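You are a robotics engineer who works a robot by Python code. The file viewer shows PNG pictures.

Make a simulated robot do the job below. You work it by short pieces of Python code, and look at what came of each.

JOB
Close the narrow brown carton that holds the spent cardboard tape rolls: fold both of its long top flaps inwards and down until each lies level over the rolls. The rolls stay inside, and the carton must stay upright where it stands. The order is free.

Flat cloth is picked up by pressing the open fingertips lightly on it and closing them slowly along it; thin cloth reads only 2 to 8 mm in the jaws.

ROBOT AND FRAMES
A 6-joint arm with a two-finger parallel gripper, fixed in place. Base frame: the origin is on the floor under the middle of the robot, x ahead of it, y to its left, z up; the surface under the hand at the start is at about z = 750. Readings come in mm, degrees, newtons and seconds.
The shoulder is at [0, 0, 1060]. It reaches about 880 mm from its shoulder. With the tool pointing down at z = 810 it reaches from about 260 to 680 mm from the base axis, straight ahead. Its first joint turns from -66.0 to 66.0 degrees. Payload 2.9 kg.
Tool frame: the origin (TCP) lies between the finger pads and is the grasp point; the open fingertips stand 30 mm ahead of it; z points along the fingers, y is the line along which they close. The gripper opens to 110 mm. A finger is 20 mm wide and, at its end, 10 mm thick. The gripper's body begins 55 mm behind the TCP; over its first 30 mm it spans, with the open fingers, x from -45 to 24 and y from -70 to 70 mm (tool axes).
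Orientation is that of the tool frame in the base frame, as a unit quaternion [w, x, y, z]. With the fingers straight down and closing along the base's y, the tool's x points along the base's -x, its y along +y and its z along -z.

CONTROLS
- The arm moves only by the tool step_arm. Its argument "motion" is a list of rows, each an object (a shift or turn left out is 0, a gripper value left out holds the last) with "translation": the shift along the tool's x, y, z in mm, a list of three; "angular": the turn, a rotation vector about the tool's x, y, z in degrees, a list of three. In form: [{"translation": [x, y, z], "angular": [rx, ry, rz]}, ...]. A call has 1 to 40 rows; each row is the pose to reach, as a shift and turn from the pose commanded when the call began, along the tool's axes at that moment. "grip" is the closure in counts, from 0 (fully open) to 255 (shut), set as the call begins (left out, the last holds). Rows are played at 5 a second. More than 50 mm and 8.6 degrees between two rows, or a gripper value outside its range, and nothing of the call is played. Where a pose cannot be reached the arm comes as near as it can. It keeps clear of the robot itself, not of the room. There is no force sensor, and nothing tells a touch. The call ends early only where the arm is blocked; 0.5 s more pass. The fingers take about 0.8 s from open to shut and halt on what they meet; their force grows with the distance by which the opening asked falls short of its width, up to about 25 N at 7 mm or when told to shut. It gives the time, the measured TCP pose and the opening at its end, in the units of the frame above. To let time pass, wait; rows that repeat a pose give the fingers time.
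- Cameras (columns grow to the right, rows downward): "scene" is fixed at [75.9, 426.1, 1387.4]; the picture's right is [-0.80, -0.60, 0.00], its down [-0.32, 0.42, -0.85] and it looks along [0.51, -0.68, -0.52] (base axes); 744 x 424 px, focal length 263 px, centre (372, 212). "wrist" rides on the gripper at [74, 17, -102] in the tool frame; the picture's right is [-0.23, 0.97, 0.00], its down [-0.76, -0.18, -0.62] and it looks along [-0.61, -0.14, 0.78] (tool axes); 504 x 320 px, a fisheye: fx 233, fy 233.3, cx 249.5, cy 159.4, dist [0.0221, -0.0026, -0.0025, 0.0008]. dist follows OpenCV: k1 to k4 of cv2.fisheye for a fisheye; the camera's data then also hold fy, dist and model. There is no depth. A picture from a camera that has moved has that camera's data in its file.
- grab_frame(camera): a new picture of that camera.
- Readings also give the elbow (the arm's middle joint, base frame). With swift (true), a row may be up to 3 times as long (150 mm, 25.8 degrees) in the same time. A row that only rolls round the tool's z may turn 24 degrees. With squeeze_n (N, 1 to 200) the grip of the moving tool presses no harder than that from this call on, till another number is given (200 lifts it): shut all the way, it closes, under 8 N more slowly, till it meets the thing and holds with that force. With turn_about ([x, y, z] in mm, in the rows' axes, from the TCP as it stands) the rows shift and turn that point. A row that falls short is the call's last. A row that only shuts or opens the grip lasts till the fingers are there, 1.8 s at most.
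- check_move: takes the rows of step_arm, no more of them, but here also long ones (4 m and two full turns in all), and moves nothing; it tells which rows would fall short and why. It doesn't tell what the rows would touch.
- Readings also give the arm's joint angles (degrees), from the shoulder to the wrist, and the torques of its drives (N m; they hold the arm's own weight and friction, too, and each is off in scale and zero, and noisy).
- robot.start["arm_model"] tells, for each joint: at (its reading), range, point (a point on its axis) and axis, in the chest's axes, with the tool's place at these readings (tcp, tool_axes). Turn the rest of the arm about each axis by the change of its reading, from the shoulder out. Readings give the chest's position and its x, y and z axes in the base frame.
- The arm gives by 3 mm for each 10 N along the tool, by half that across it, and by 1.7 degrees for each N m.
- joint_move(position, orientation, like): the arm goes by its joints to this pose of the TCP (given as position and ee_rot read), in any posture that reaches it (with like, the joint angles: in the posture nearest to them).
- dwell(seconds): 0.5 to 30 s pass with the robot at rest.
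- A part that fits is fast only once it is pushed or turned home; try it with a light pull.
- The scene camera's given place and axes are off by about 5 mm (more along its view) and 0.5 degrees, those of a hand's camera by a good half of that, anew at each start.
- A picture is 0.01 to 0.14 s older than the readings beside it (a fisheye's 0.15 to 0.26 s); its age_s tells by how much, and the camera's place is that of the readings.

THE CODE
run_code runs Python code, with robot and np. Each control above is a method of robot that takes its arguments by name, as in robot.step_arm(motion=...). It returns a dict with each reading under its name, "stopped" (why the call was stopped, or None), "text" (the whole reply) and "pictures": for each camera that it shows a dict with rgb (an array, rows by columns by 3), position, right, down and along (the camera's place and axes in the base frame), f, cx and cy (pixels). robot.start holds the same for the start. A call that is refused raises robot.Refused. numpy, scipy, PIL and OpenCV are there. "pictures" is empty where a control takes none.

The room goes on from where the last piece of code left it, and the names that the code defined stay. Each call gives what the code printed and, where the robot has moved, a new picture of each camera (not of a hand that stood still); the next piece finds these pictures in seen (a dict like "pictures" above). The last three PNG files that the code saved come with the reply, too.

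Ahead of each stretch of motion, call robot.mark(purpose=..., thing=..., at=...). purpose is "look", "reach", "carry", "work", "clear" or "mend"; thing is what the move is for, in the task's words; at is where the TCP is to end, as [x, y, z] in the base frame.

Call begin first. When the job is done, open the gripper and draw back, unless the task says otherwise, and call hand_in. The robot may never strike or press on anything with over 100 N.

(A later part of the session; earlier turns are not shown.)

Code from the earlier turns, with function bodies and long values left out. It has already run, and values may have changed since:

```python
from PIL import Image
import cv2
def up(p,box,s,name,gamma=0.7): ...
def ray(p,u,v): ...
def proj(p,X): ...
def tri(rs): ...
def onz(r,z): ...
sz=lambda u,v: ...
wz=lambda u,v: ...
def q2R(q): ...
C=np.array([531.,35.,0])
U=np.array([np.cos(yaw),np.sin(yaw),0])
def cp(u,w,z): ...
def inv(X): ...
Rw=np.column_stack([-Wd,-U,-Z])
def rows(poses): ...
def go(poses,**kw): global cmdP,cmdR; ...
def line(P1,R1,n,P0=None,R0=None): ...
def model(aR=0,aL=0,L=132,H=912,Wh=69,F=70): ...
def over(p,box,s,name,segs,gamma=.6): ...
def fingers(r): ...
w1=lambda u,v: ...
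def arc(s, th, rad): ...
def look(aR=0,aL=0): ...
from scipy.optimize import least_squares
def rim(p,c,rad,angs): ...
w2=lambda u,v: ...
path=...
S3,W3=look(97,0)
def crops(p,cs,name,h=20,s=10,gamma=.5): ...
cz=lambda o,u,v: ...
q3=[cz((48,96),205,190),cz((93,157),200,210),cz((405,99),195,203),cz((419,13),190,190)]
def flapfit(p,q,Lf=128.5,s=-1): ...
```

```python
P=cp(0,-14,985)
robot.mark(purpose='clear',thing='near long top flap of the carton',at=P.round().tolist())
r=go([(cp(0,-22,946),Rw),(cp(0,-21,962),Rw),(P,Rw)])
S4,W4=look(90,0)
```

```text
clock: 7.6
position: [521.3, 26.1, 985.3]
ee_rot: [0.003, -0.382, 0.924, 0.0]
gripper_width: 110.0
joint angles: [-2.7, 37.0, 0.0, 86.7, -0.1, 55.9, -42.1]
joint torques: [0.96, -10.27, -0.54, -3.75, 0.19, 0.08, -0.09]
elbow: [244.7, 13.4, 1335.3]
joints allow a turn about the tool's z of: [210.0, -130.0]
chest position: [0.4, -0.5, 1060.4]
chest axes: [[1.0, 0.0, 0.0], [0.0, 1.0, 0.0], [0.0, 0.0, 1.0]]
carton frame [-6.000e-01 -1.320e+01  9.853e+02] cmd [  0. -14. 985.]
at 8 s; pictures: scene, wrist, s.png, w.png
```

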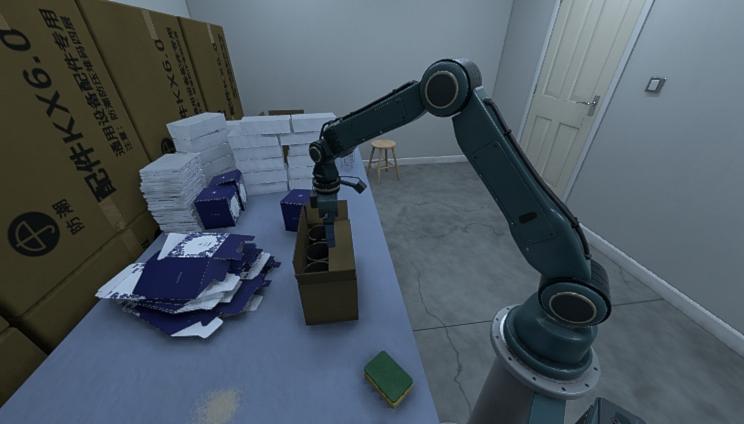

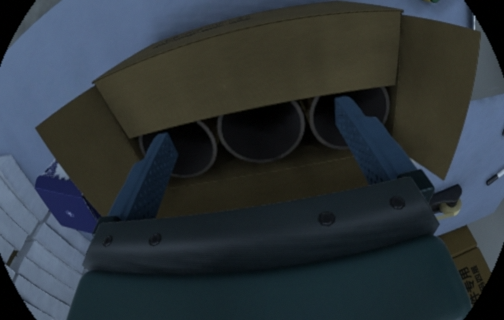

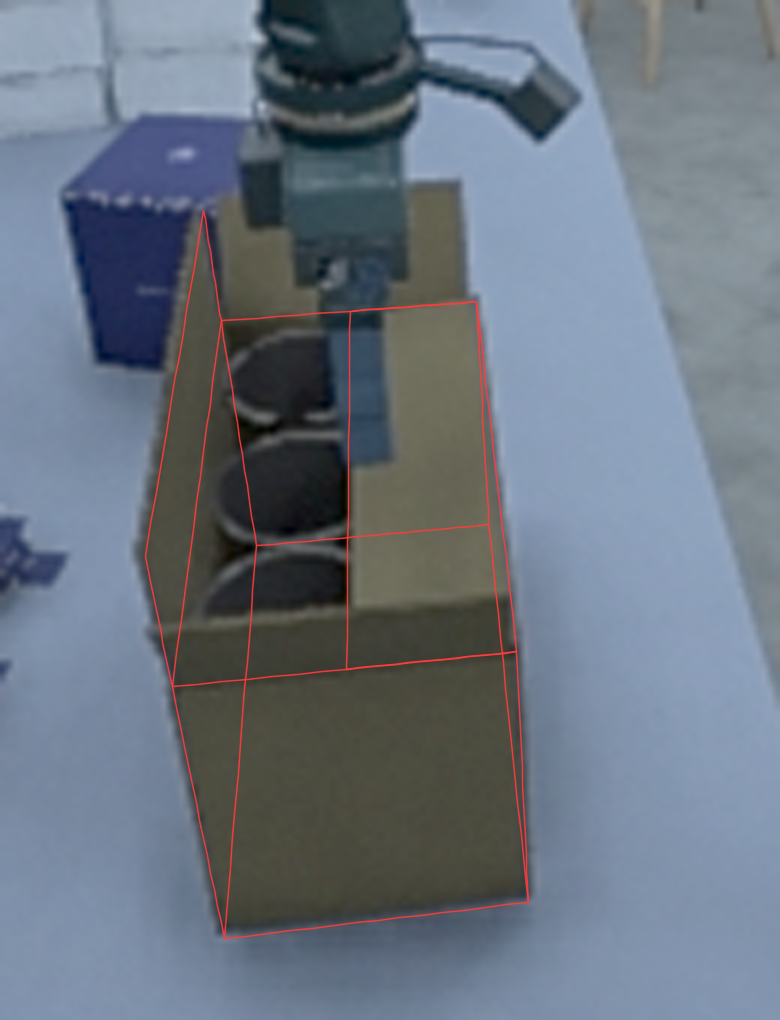

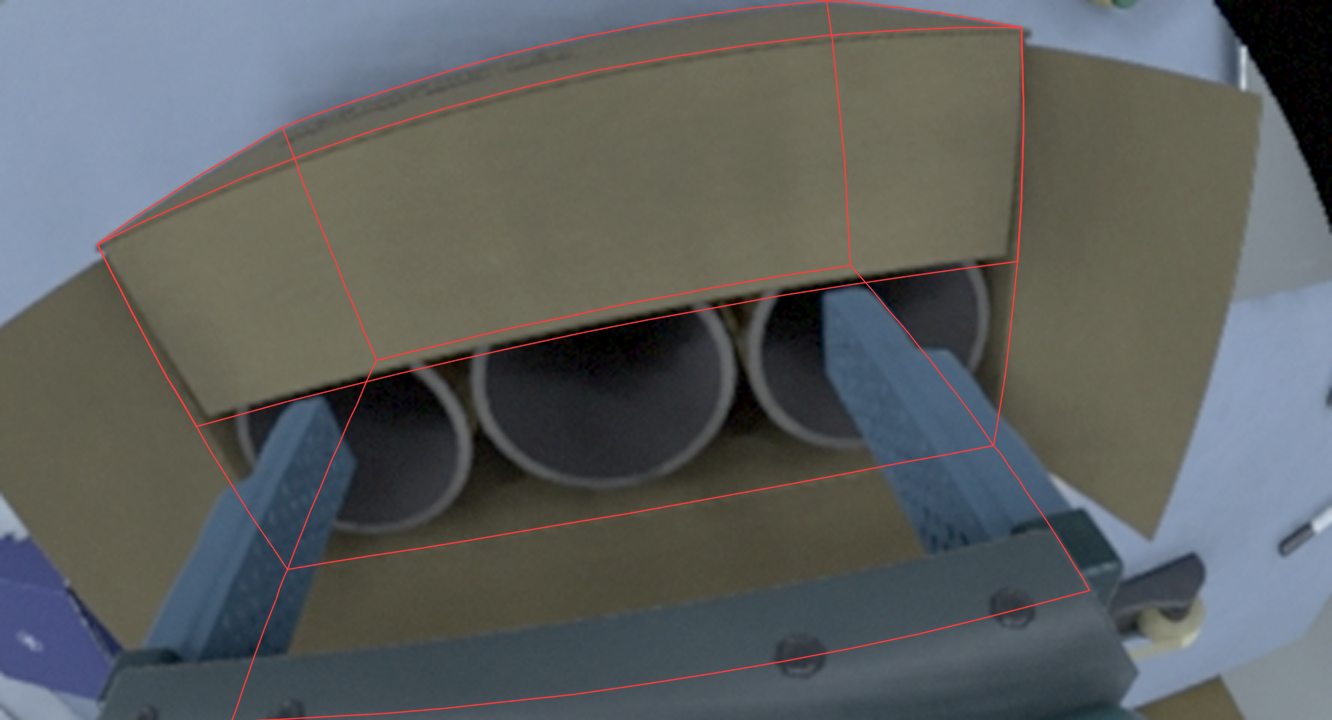

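```python
crops(W4,[w2(103,250),w2(205,418),w2(1007,255),w2(1020,36)],'c.png')
```

```text
74 63
108 119
375 65
380 -8
at 8 s; pictures: c.png
```

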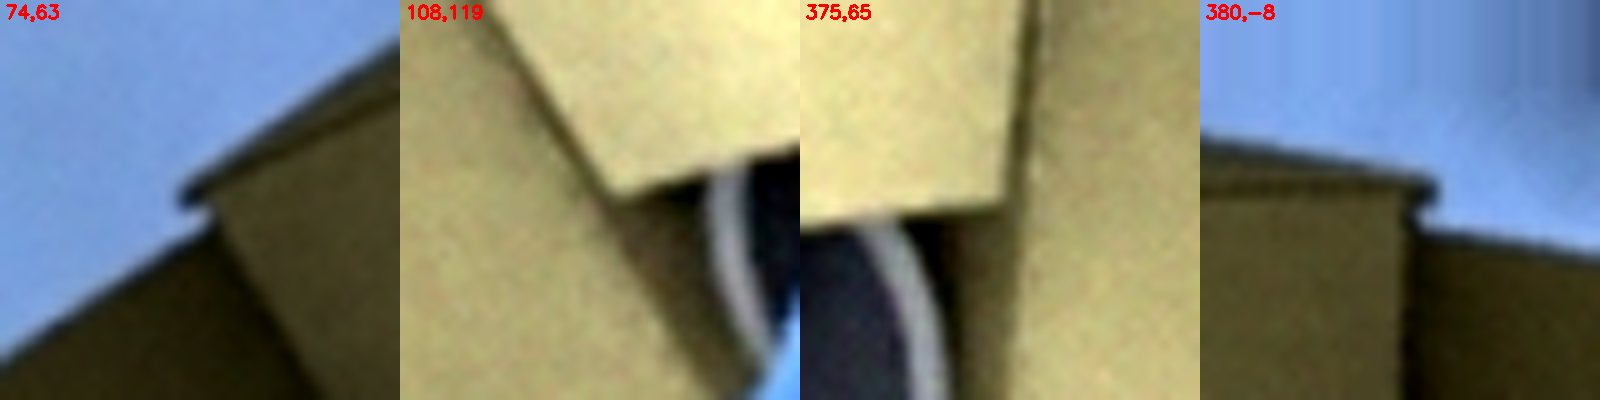

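```python
q4=[cz((74,63),208,198),cz((108,119),218,200),cz((375,65),203,203),cz((380,-8),201,192)]
flapfit(W4,q4)
path=[(cp(0,w,z),Rw) for w,z in ((-4,1003),(15,1020),(42,1029),(70,1030),(92,1025),(101,1013),(101,1001))]
print(robot.check_move(motion=rows(path))['text'])
```

```text
[-1.100e+00 -6.740e+01  9.142e+02  9.530e+01  6.700e+01  3.000e-01] [ 0.  -0.1 -0.   0.1 -0.1 -0.   0.   0. ] [[127.4, -67.1, 914.2], [127.4, -0.4, 907.9], [-129.6, -0.9, 907.9], [-129.6, -67.6, 914.2]]
every row is in reach
at 8 s; pictures: scene, wrist
```

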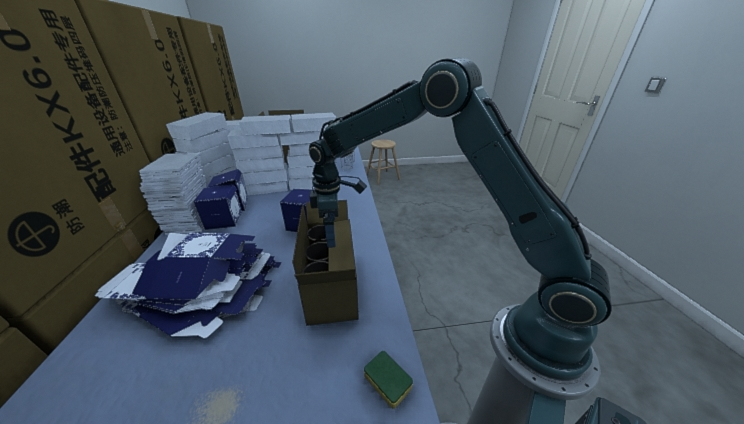

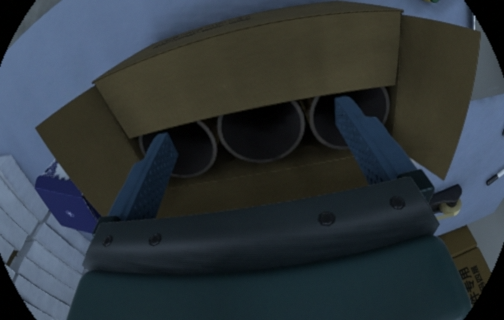

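```python
robot.mark(purpose='reach',thing='far long top flap of the carton',at=path[-1][0].round().tolist())
r=go(path)
S5,W5=look(94,0)
```

```text
clock: 9.3
position: [602.4, 106.5, 1001.9]
ee_rot: [0.001, -0.382, 0.924, -0.001]
gripper_width: 110.0
joint angles: [-10.1, 51.3, 0.0, 55.9, 0.1, 72.7, -34.9]
joint torques: [0.95, -11.61, -0.41, -4.77, 0.1, 0.08, -0.09]
elbow: [301.0, 52.6, 1270.0]
joints allow a turn about the tool's z of: [200.0, -130.0]
chest position: [0.4, -0.5, 1060.4]
chest axes: [[1.0, 0.0, 0.0], [0.0, 1.0, 0.0], [0.0, 0.0, 1.0]]
carton frame [-1.0000e-01  1.0100e+02  1.0019e+03] cmd [   0.  101. 1001.]
at 9 s; pictures: scene, wrist, s.png, w.png
```

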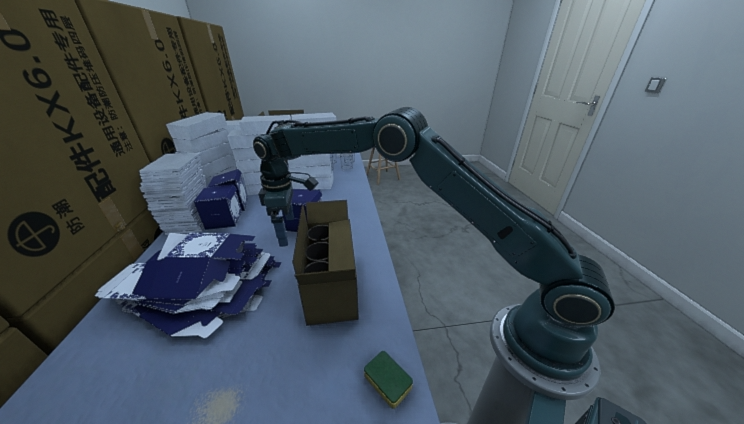

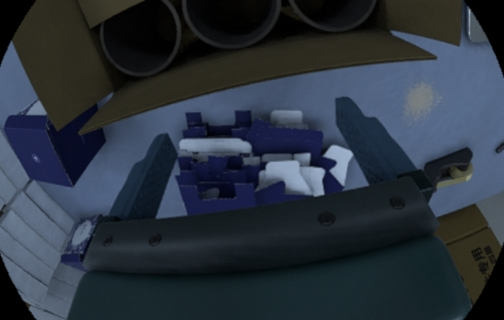

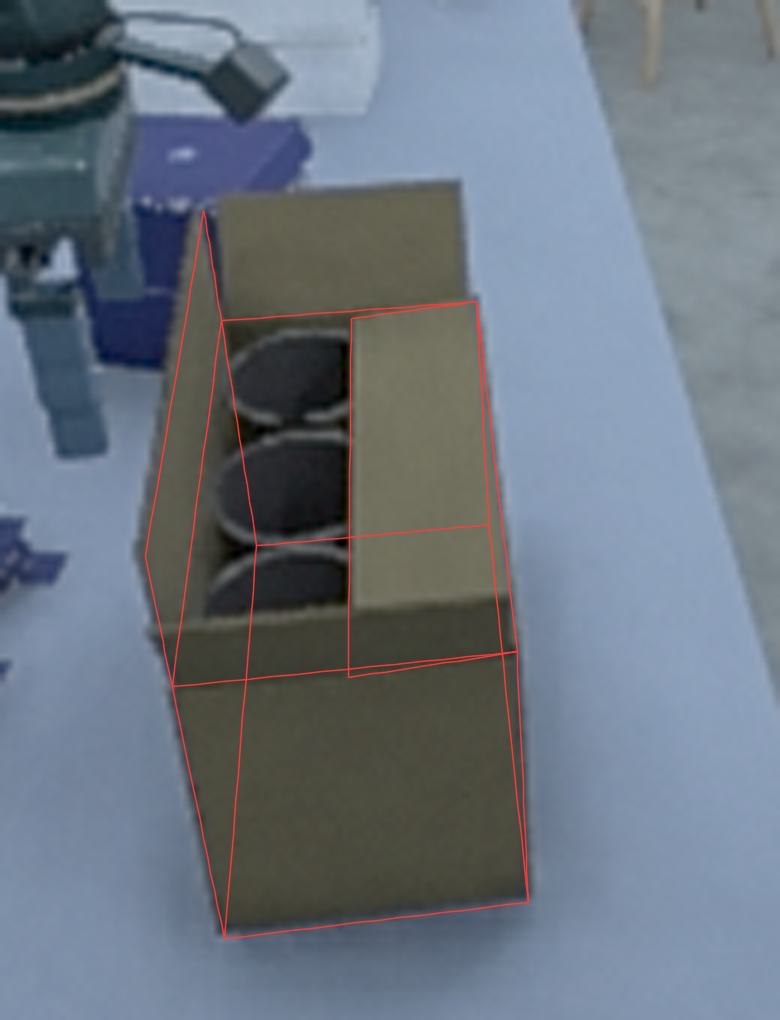

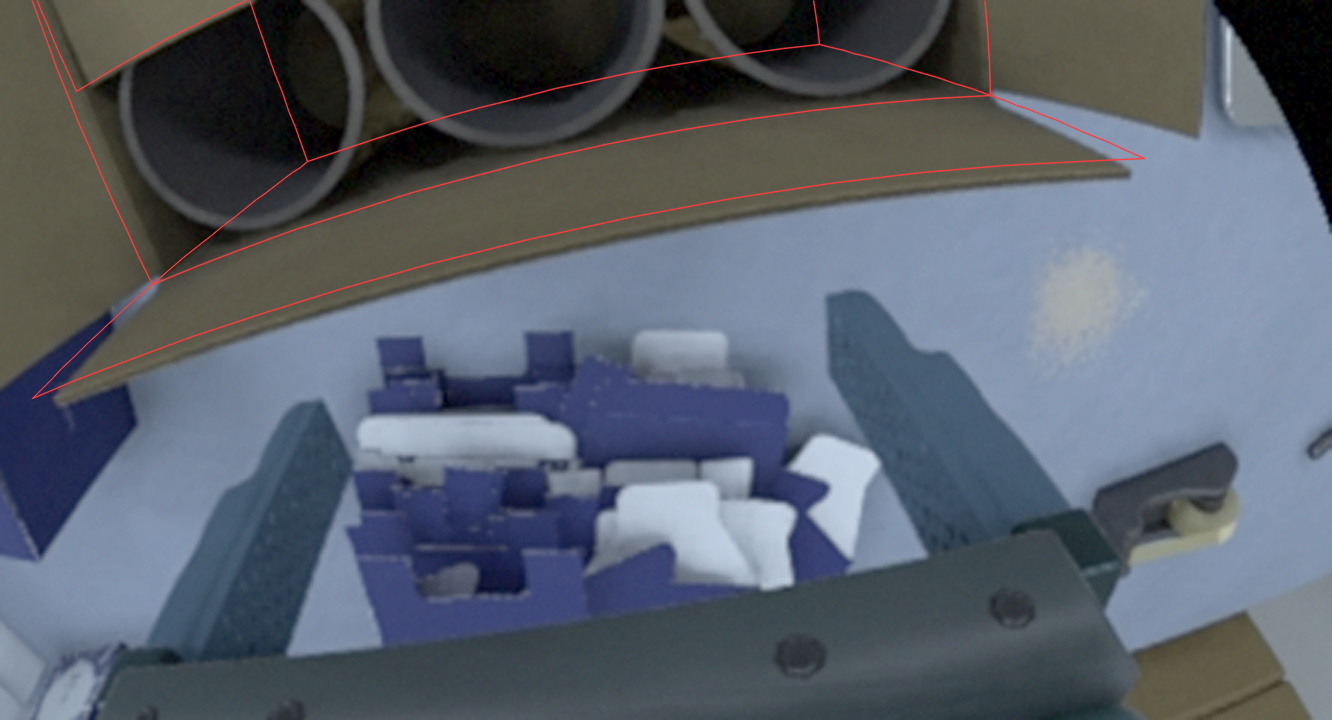

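```python
path=[(cp(0,93,999),Rw),(cp(0,85,998.5),Rw)]+[(arc(1,t,58.5-0.12*max(t,0)),Rw) for t in (-1,5,11,18,25,32,39)]+[(arc(1,t,rad),Rw) for t,rad in ((47,53),(55,53),(63,53),(71,54),(79,55),(86,56))]+[(cp(0,22,940.5),Rw),(cp(0,22,939.5),Rw)]
robot.mark(purpose='work',thing='far long top flap of the carton',at=path[-1][0].round().tolist())
r=go(path)
S6,W6=look(94,91)
```

```text
clock: 13.1
position: [546.3, 48.6, 939.9]
ee_rot: [0.002, -0.381, 0.925, 0.001]
gripper_width: 110.0
joint angles: [-5.1, 44.6, 0.0, 81.5, -0.2, 53.8, -39.6]
joint torques: [1.21, -10.4, -0.35, -3.58, 0.21, 0.12, -0.08]
elbow: [274.2, 24.9, 1300.8]
joints allow a turn about the tool's z of: [210.0, -130.0]
chest position: [0.4, -0.5, 1060.4]
chest axes: [[1.0, 0.0, 0.0], [0.0, 1.0, 0.0], [0.0, 0.0, 1.0]]
carton frame [  1.2  20.4 939.9] cmd [  0.   22.  939.5]
at 13 s; pictures: scene, wrist, s.png, w.png
```

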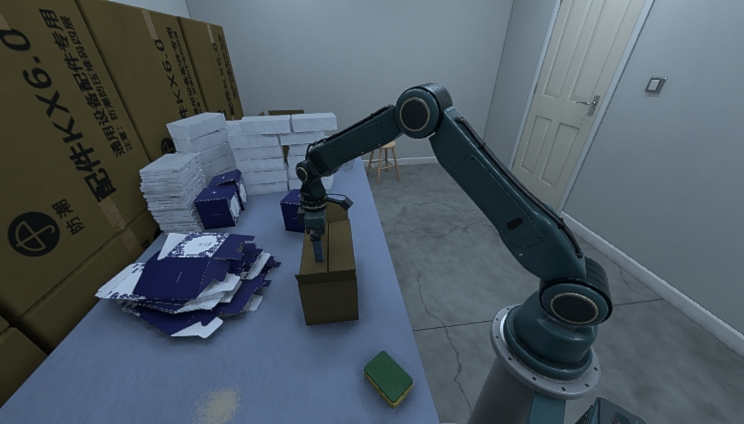

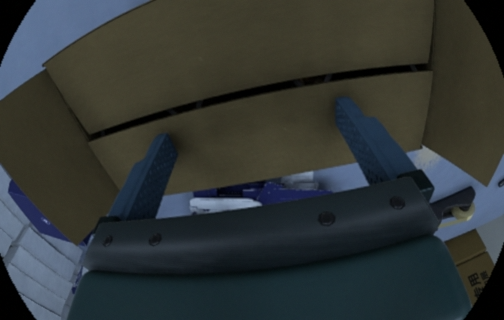

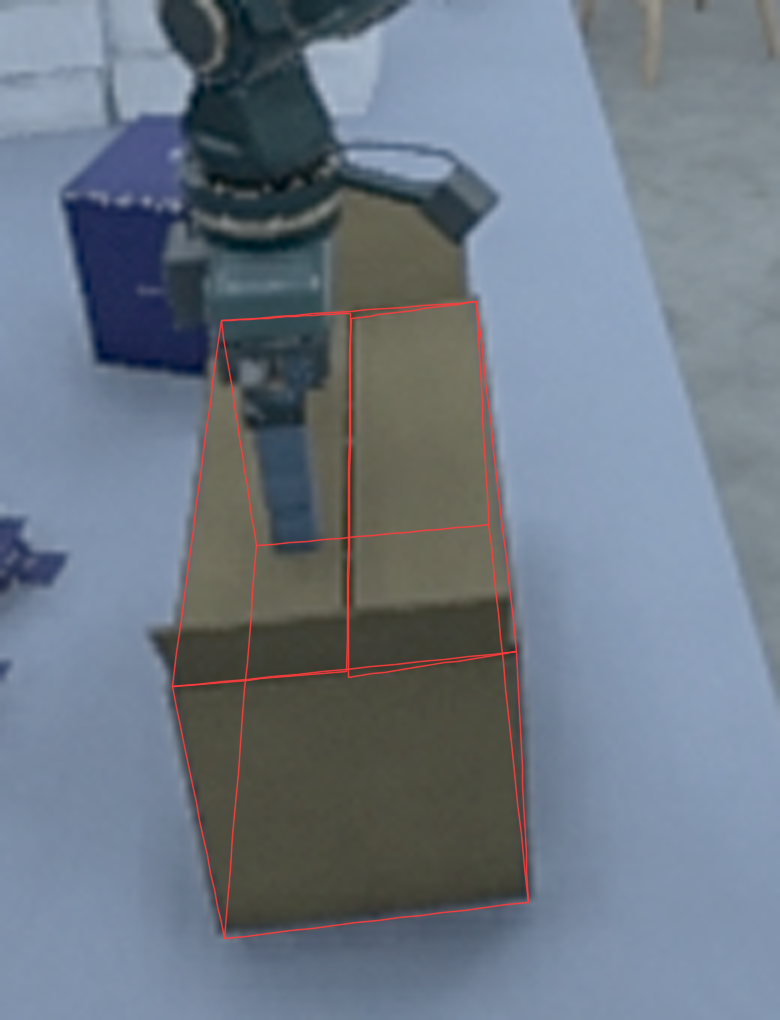

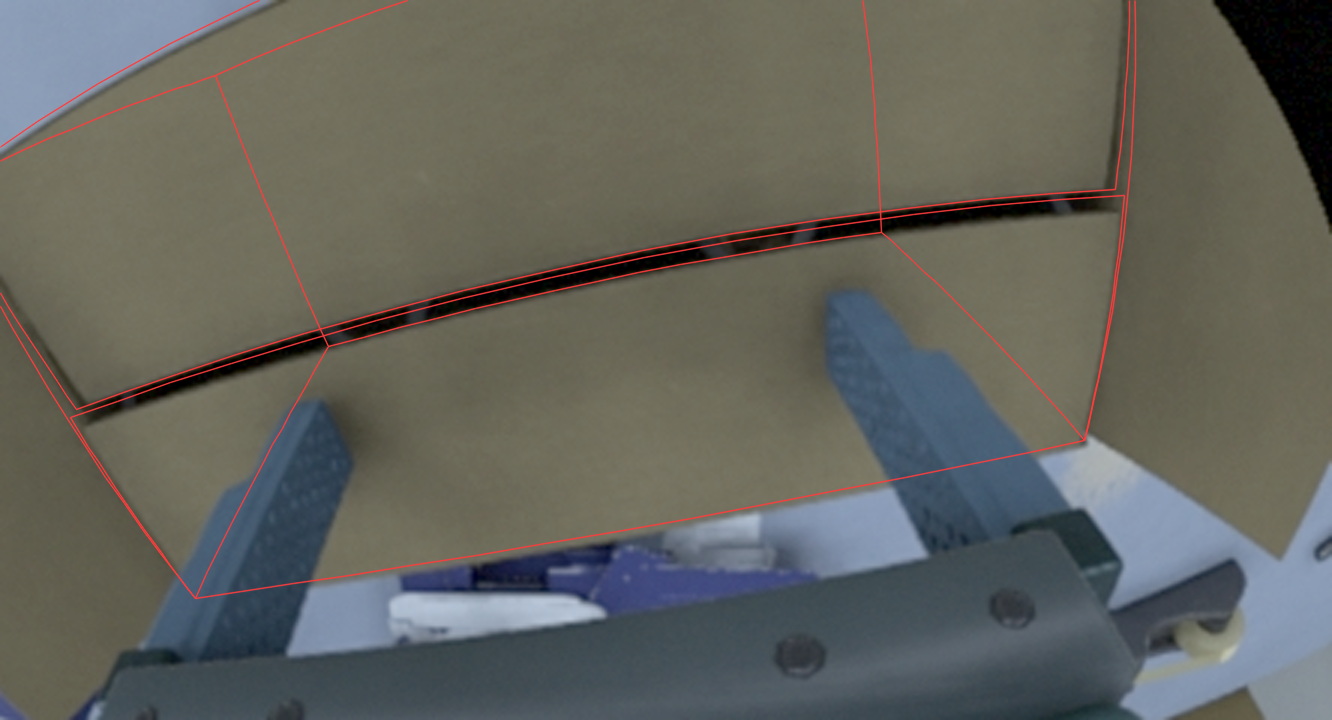

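```python
crops(W6,[w2(84,415),w2(1113,200),w2(1085,442)],'c.png')
```

```text
68 118
411 46
401 127
at 13 s; pictures: c.png
```

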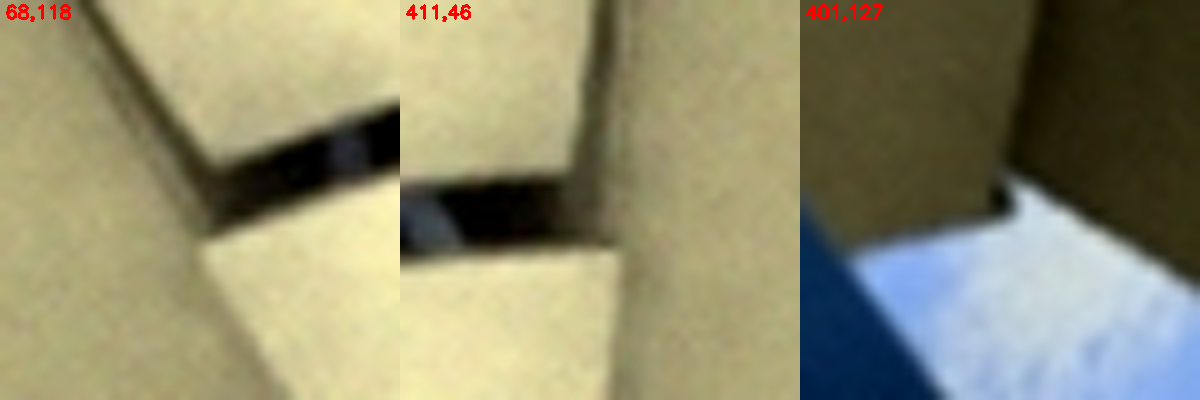

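```python
def edge(p,a,b,Lf=128.5):
    f=least_squares(lambda x:np.concatenate([proj(p,cp(x[0]+Lf,x[1]+x[3],x[2]))-a,proj(p,cp(x[0]-Lf,x[1]-x[3],x[2]))-b]),[0,0,911,0]);return f.x.round(1)
print('near',edge(W6,cz((68,118),218,170),cz((411,46),170,173)))
e=edge(W6,cz((68,118),203,245),cz((411,46),220,248));print('far',e)
o,d=ray(W6,*cz((401,127),185,218));t=(e[0]-128.5-(o-C)@U)/(d@U);print('far hinge',inv(o+t*d))
```

```text
near [-8.000e-01  2.000e-01  9.052e+02  1.000e-01]
far [ -1.    3.5 911.3  -0. ]
far hinge [-129.5   70.   911.9]
at 13 s; pictures: none, as the robot has not moved
```

```python
path=[(cp(0,w,z),Rw) for w,z in ((22,948),(20,968),(12,998),(-2,1030),(-18,1058),(-28,1075),(-30,1080))]
robot.mark(purpose='clear',thing='carton',at=path[-1][0].round().tolist())
r=go(path)
S7,W7=look(95,91)
up(S7,(270,180,390,340),7,'g.png',0.6)
```

```text
clock: 14.8
position: [508.0, 13.9, 1080.3]
ee_rot: [0.002, -0.381, 0.925, 0.0]
gripper_width: 110.0
joint angles: [-1.6, 29.3, 0.0, 81.6, -0.1, 68.8, -43.1]
joint torques: [0.69, -9.27, -0.4, -4.53, 0.36, 0.24, -0.13]
elbow: [206.0, 7.9, 1366.9]
joints allow a turn about the tool's z of: [210.0, -130.0]
chest position: [0.4, -0.5, 1060.4]
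chest axes: [[1.0, 0.0, 0.0], [0.0, 1.0, 0.0], [0.0, 0.0, 1.0]]
carton frame [  -1.3  -31.2 1080.3] cmd [  -0.  -30. 1080.]
at 15 s; pictures: scene, wrist, s.png, w.png, g.png
```

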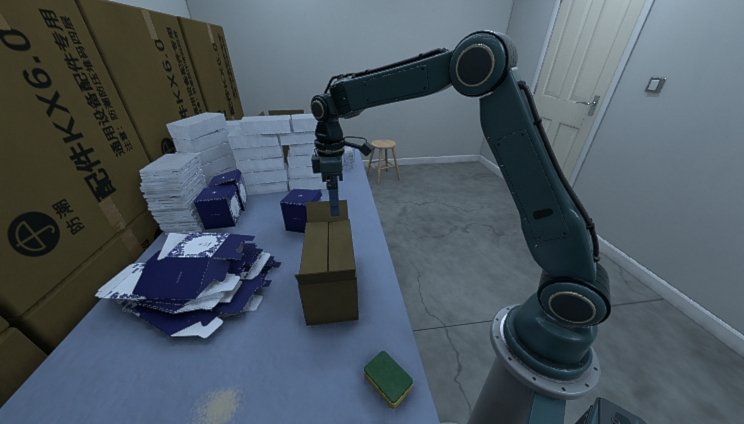

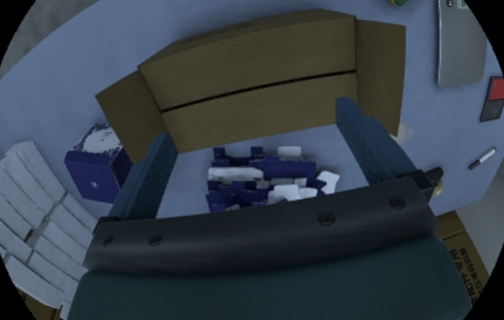

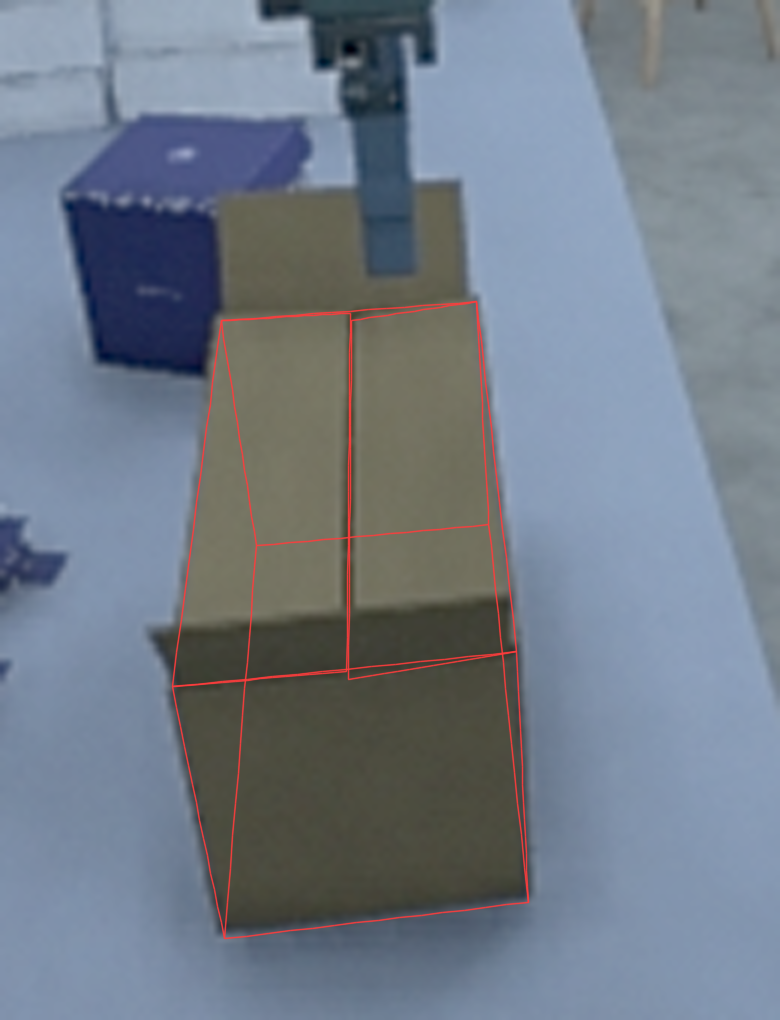

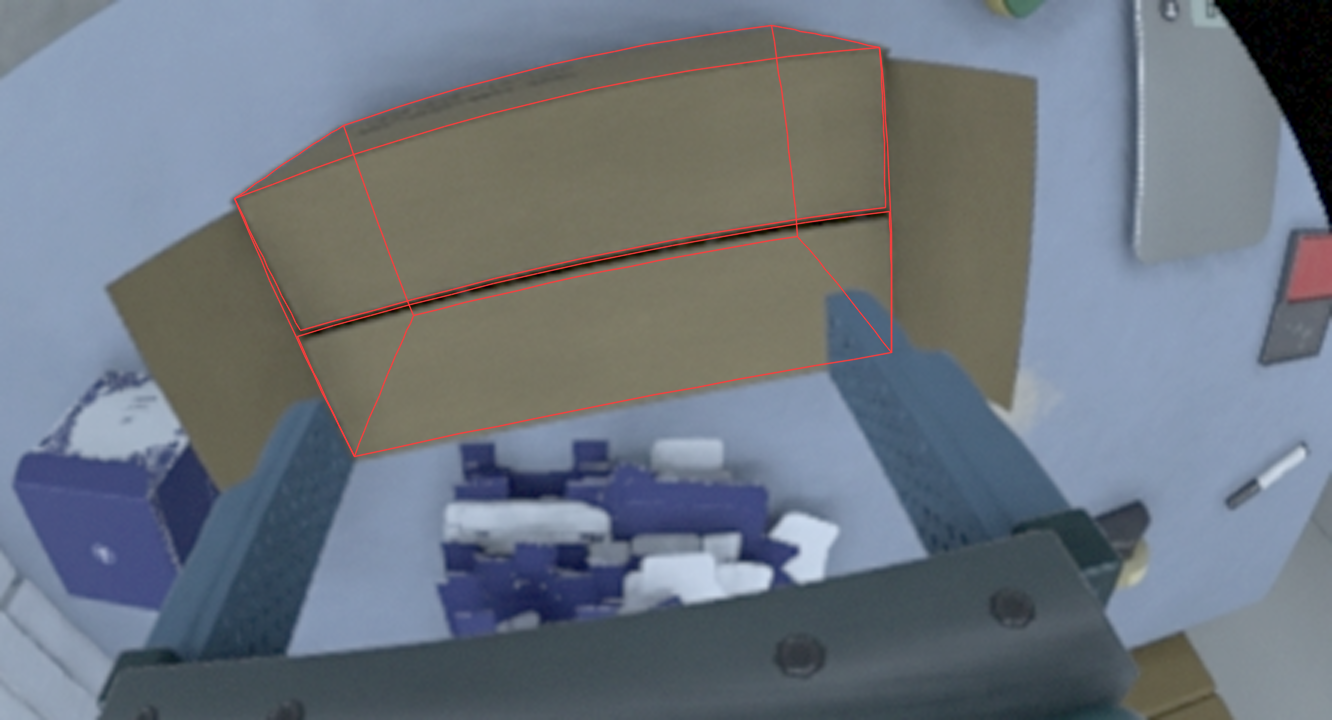

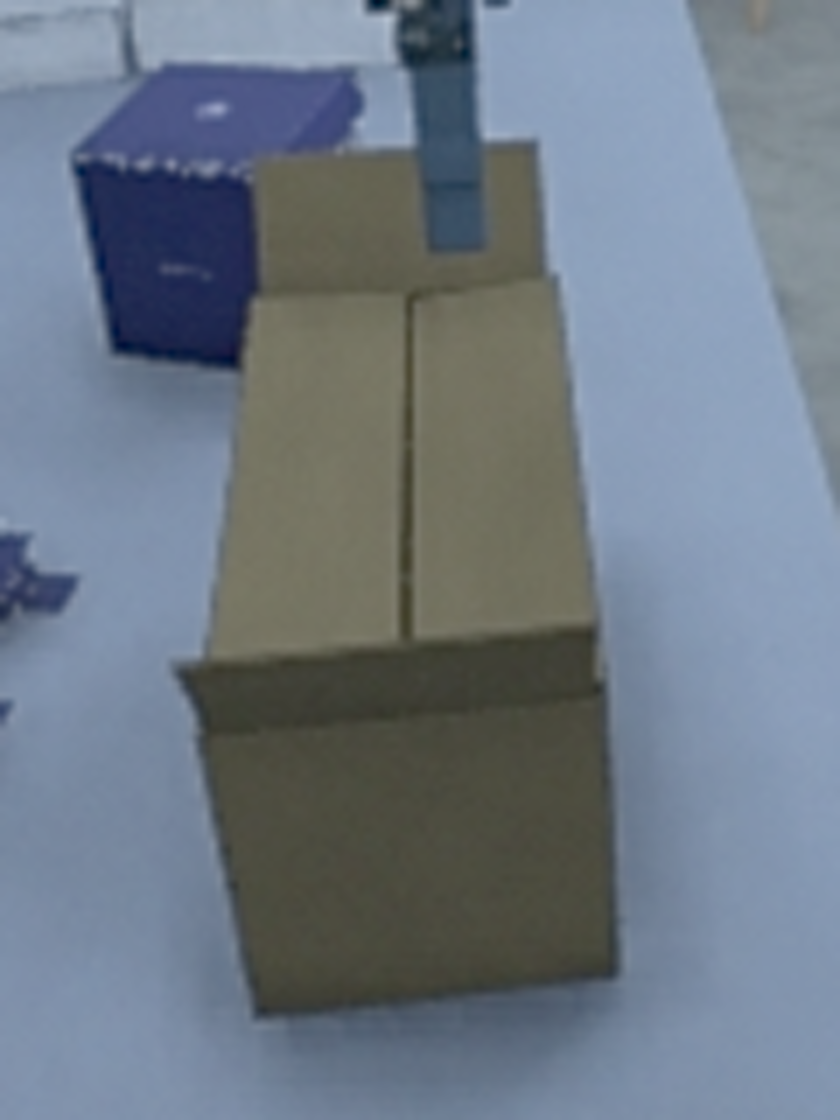

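```python
import time
time.sleep(2)
g=robot.grab_frame(camera='wrist');W8=g['pictures']['wrist'];print(g.get('clock'))
a=cv2.GaussianBlur(W7['rgb'].astype(float),(0,0),1);b=cv2.GaussianBlur(W8['rgb'].astype(float),(0,0),1)
print(np.abs(a-b)[10:150,135:360].max())
cs=[w2(240,202),w2(302,335),w2(885,212),w2(880,52)]
crops(W7,cs,'c.png');crops(W8,cs,'d.png')
```

```text
None
9.007886809104917
120 47
140 91
335 50
333 -3
120 47
140 91
335 50
333 -3
at 15 s; pictures: c.png, d.png
```

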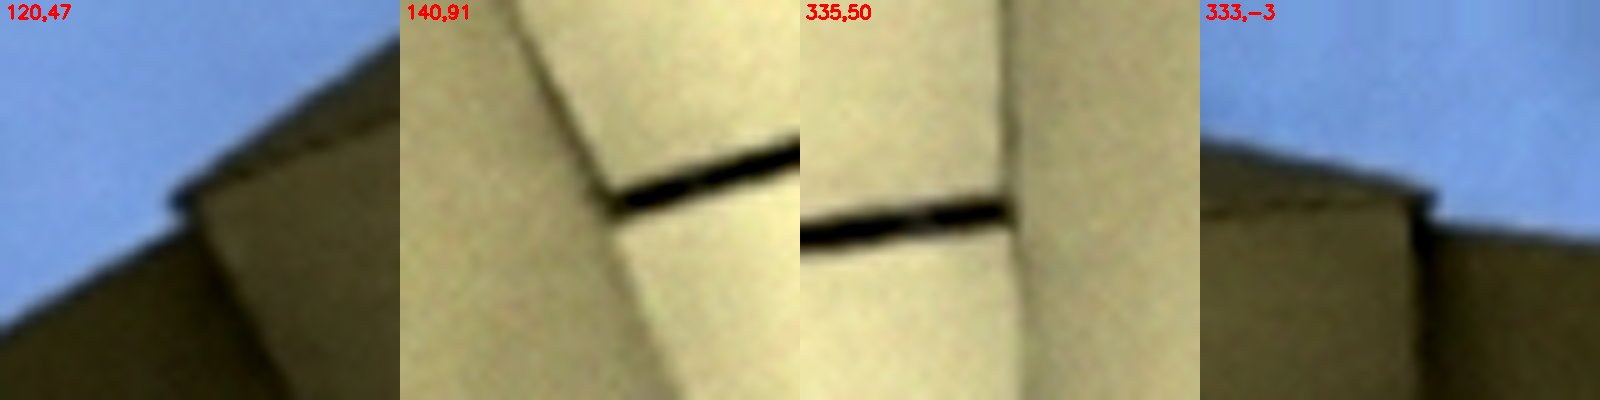

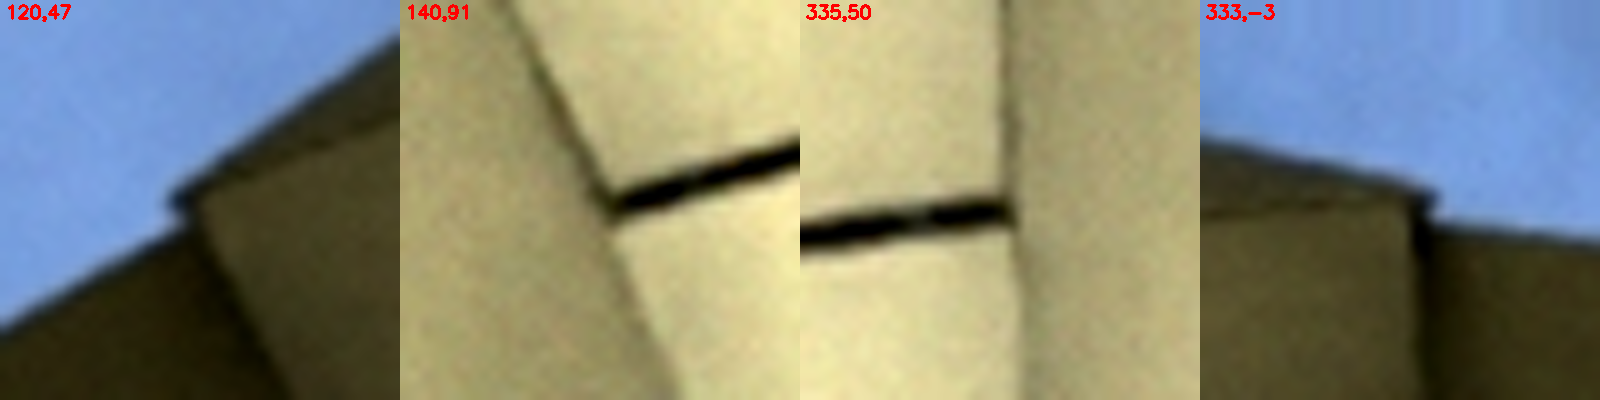

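Request:
hand_in()

```text
Handed in.
```

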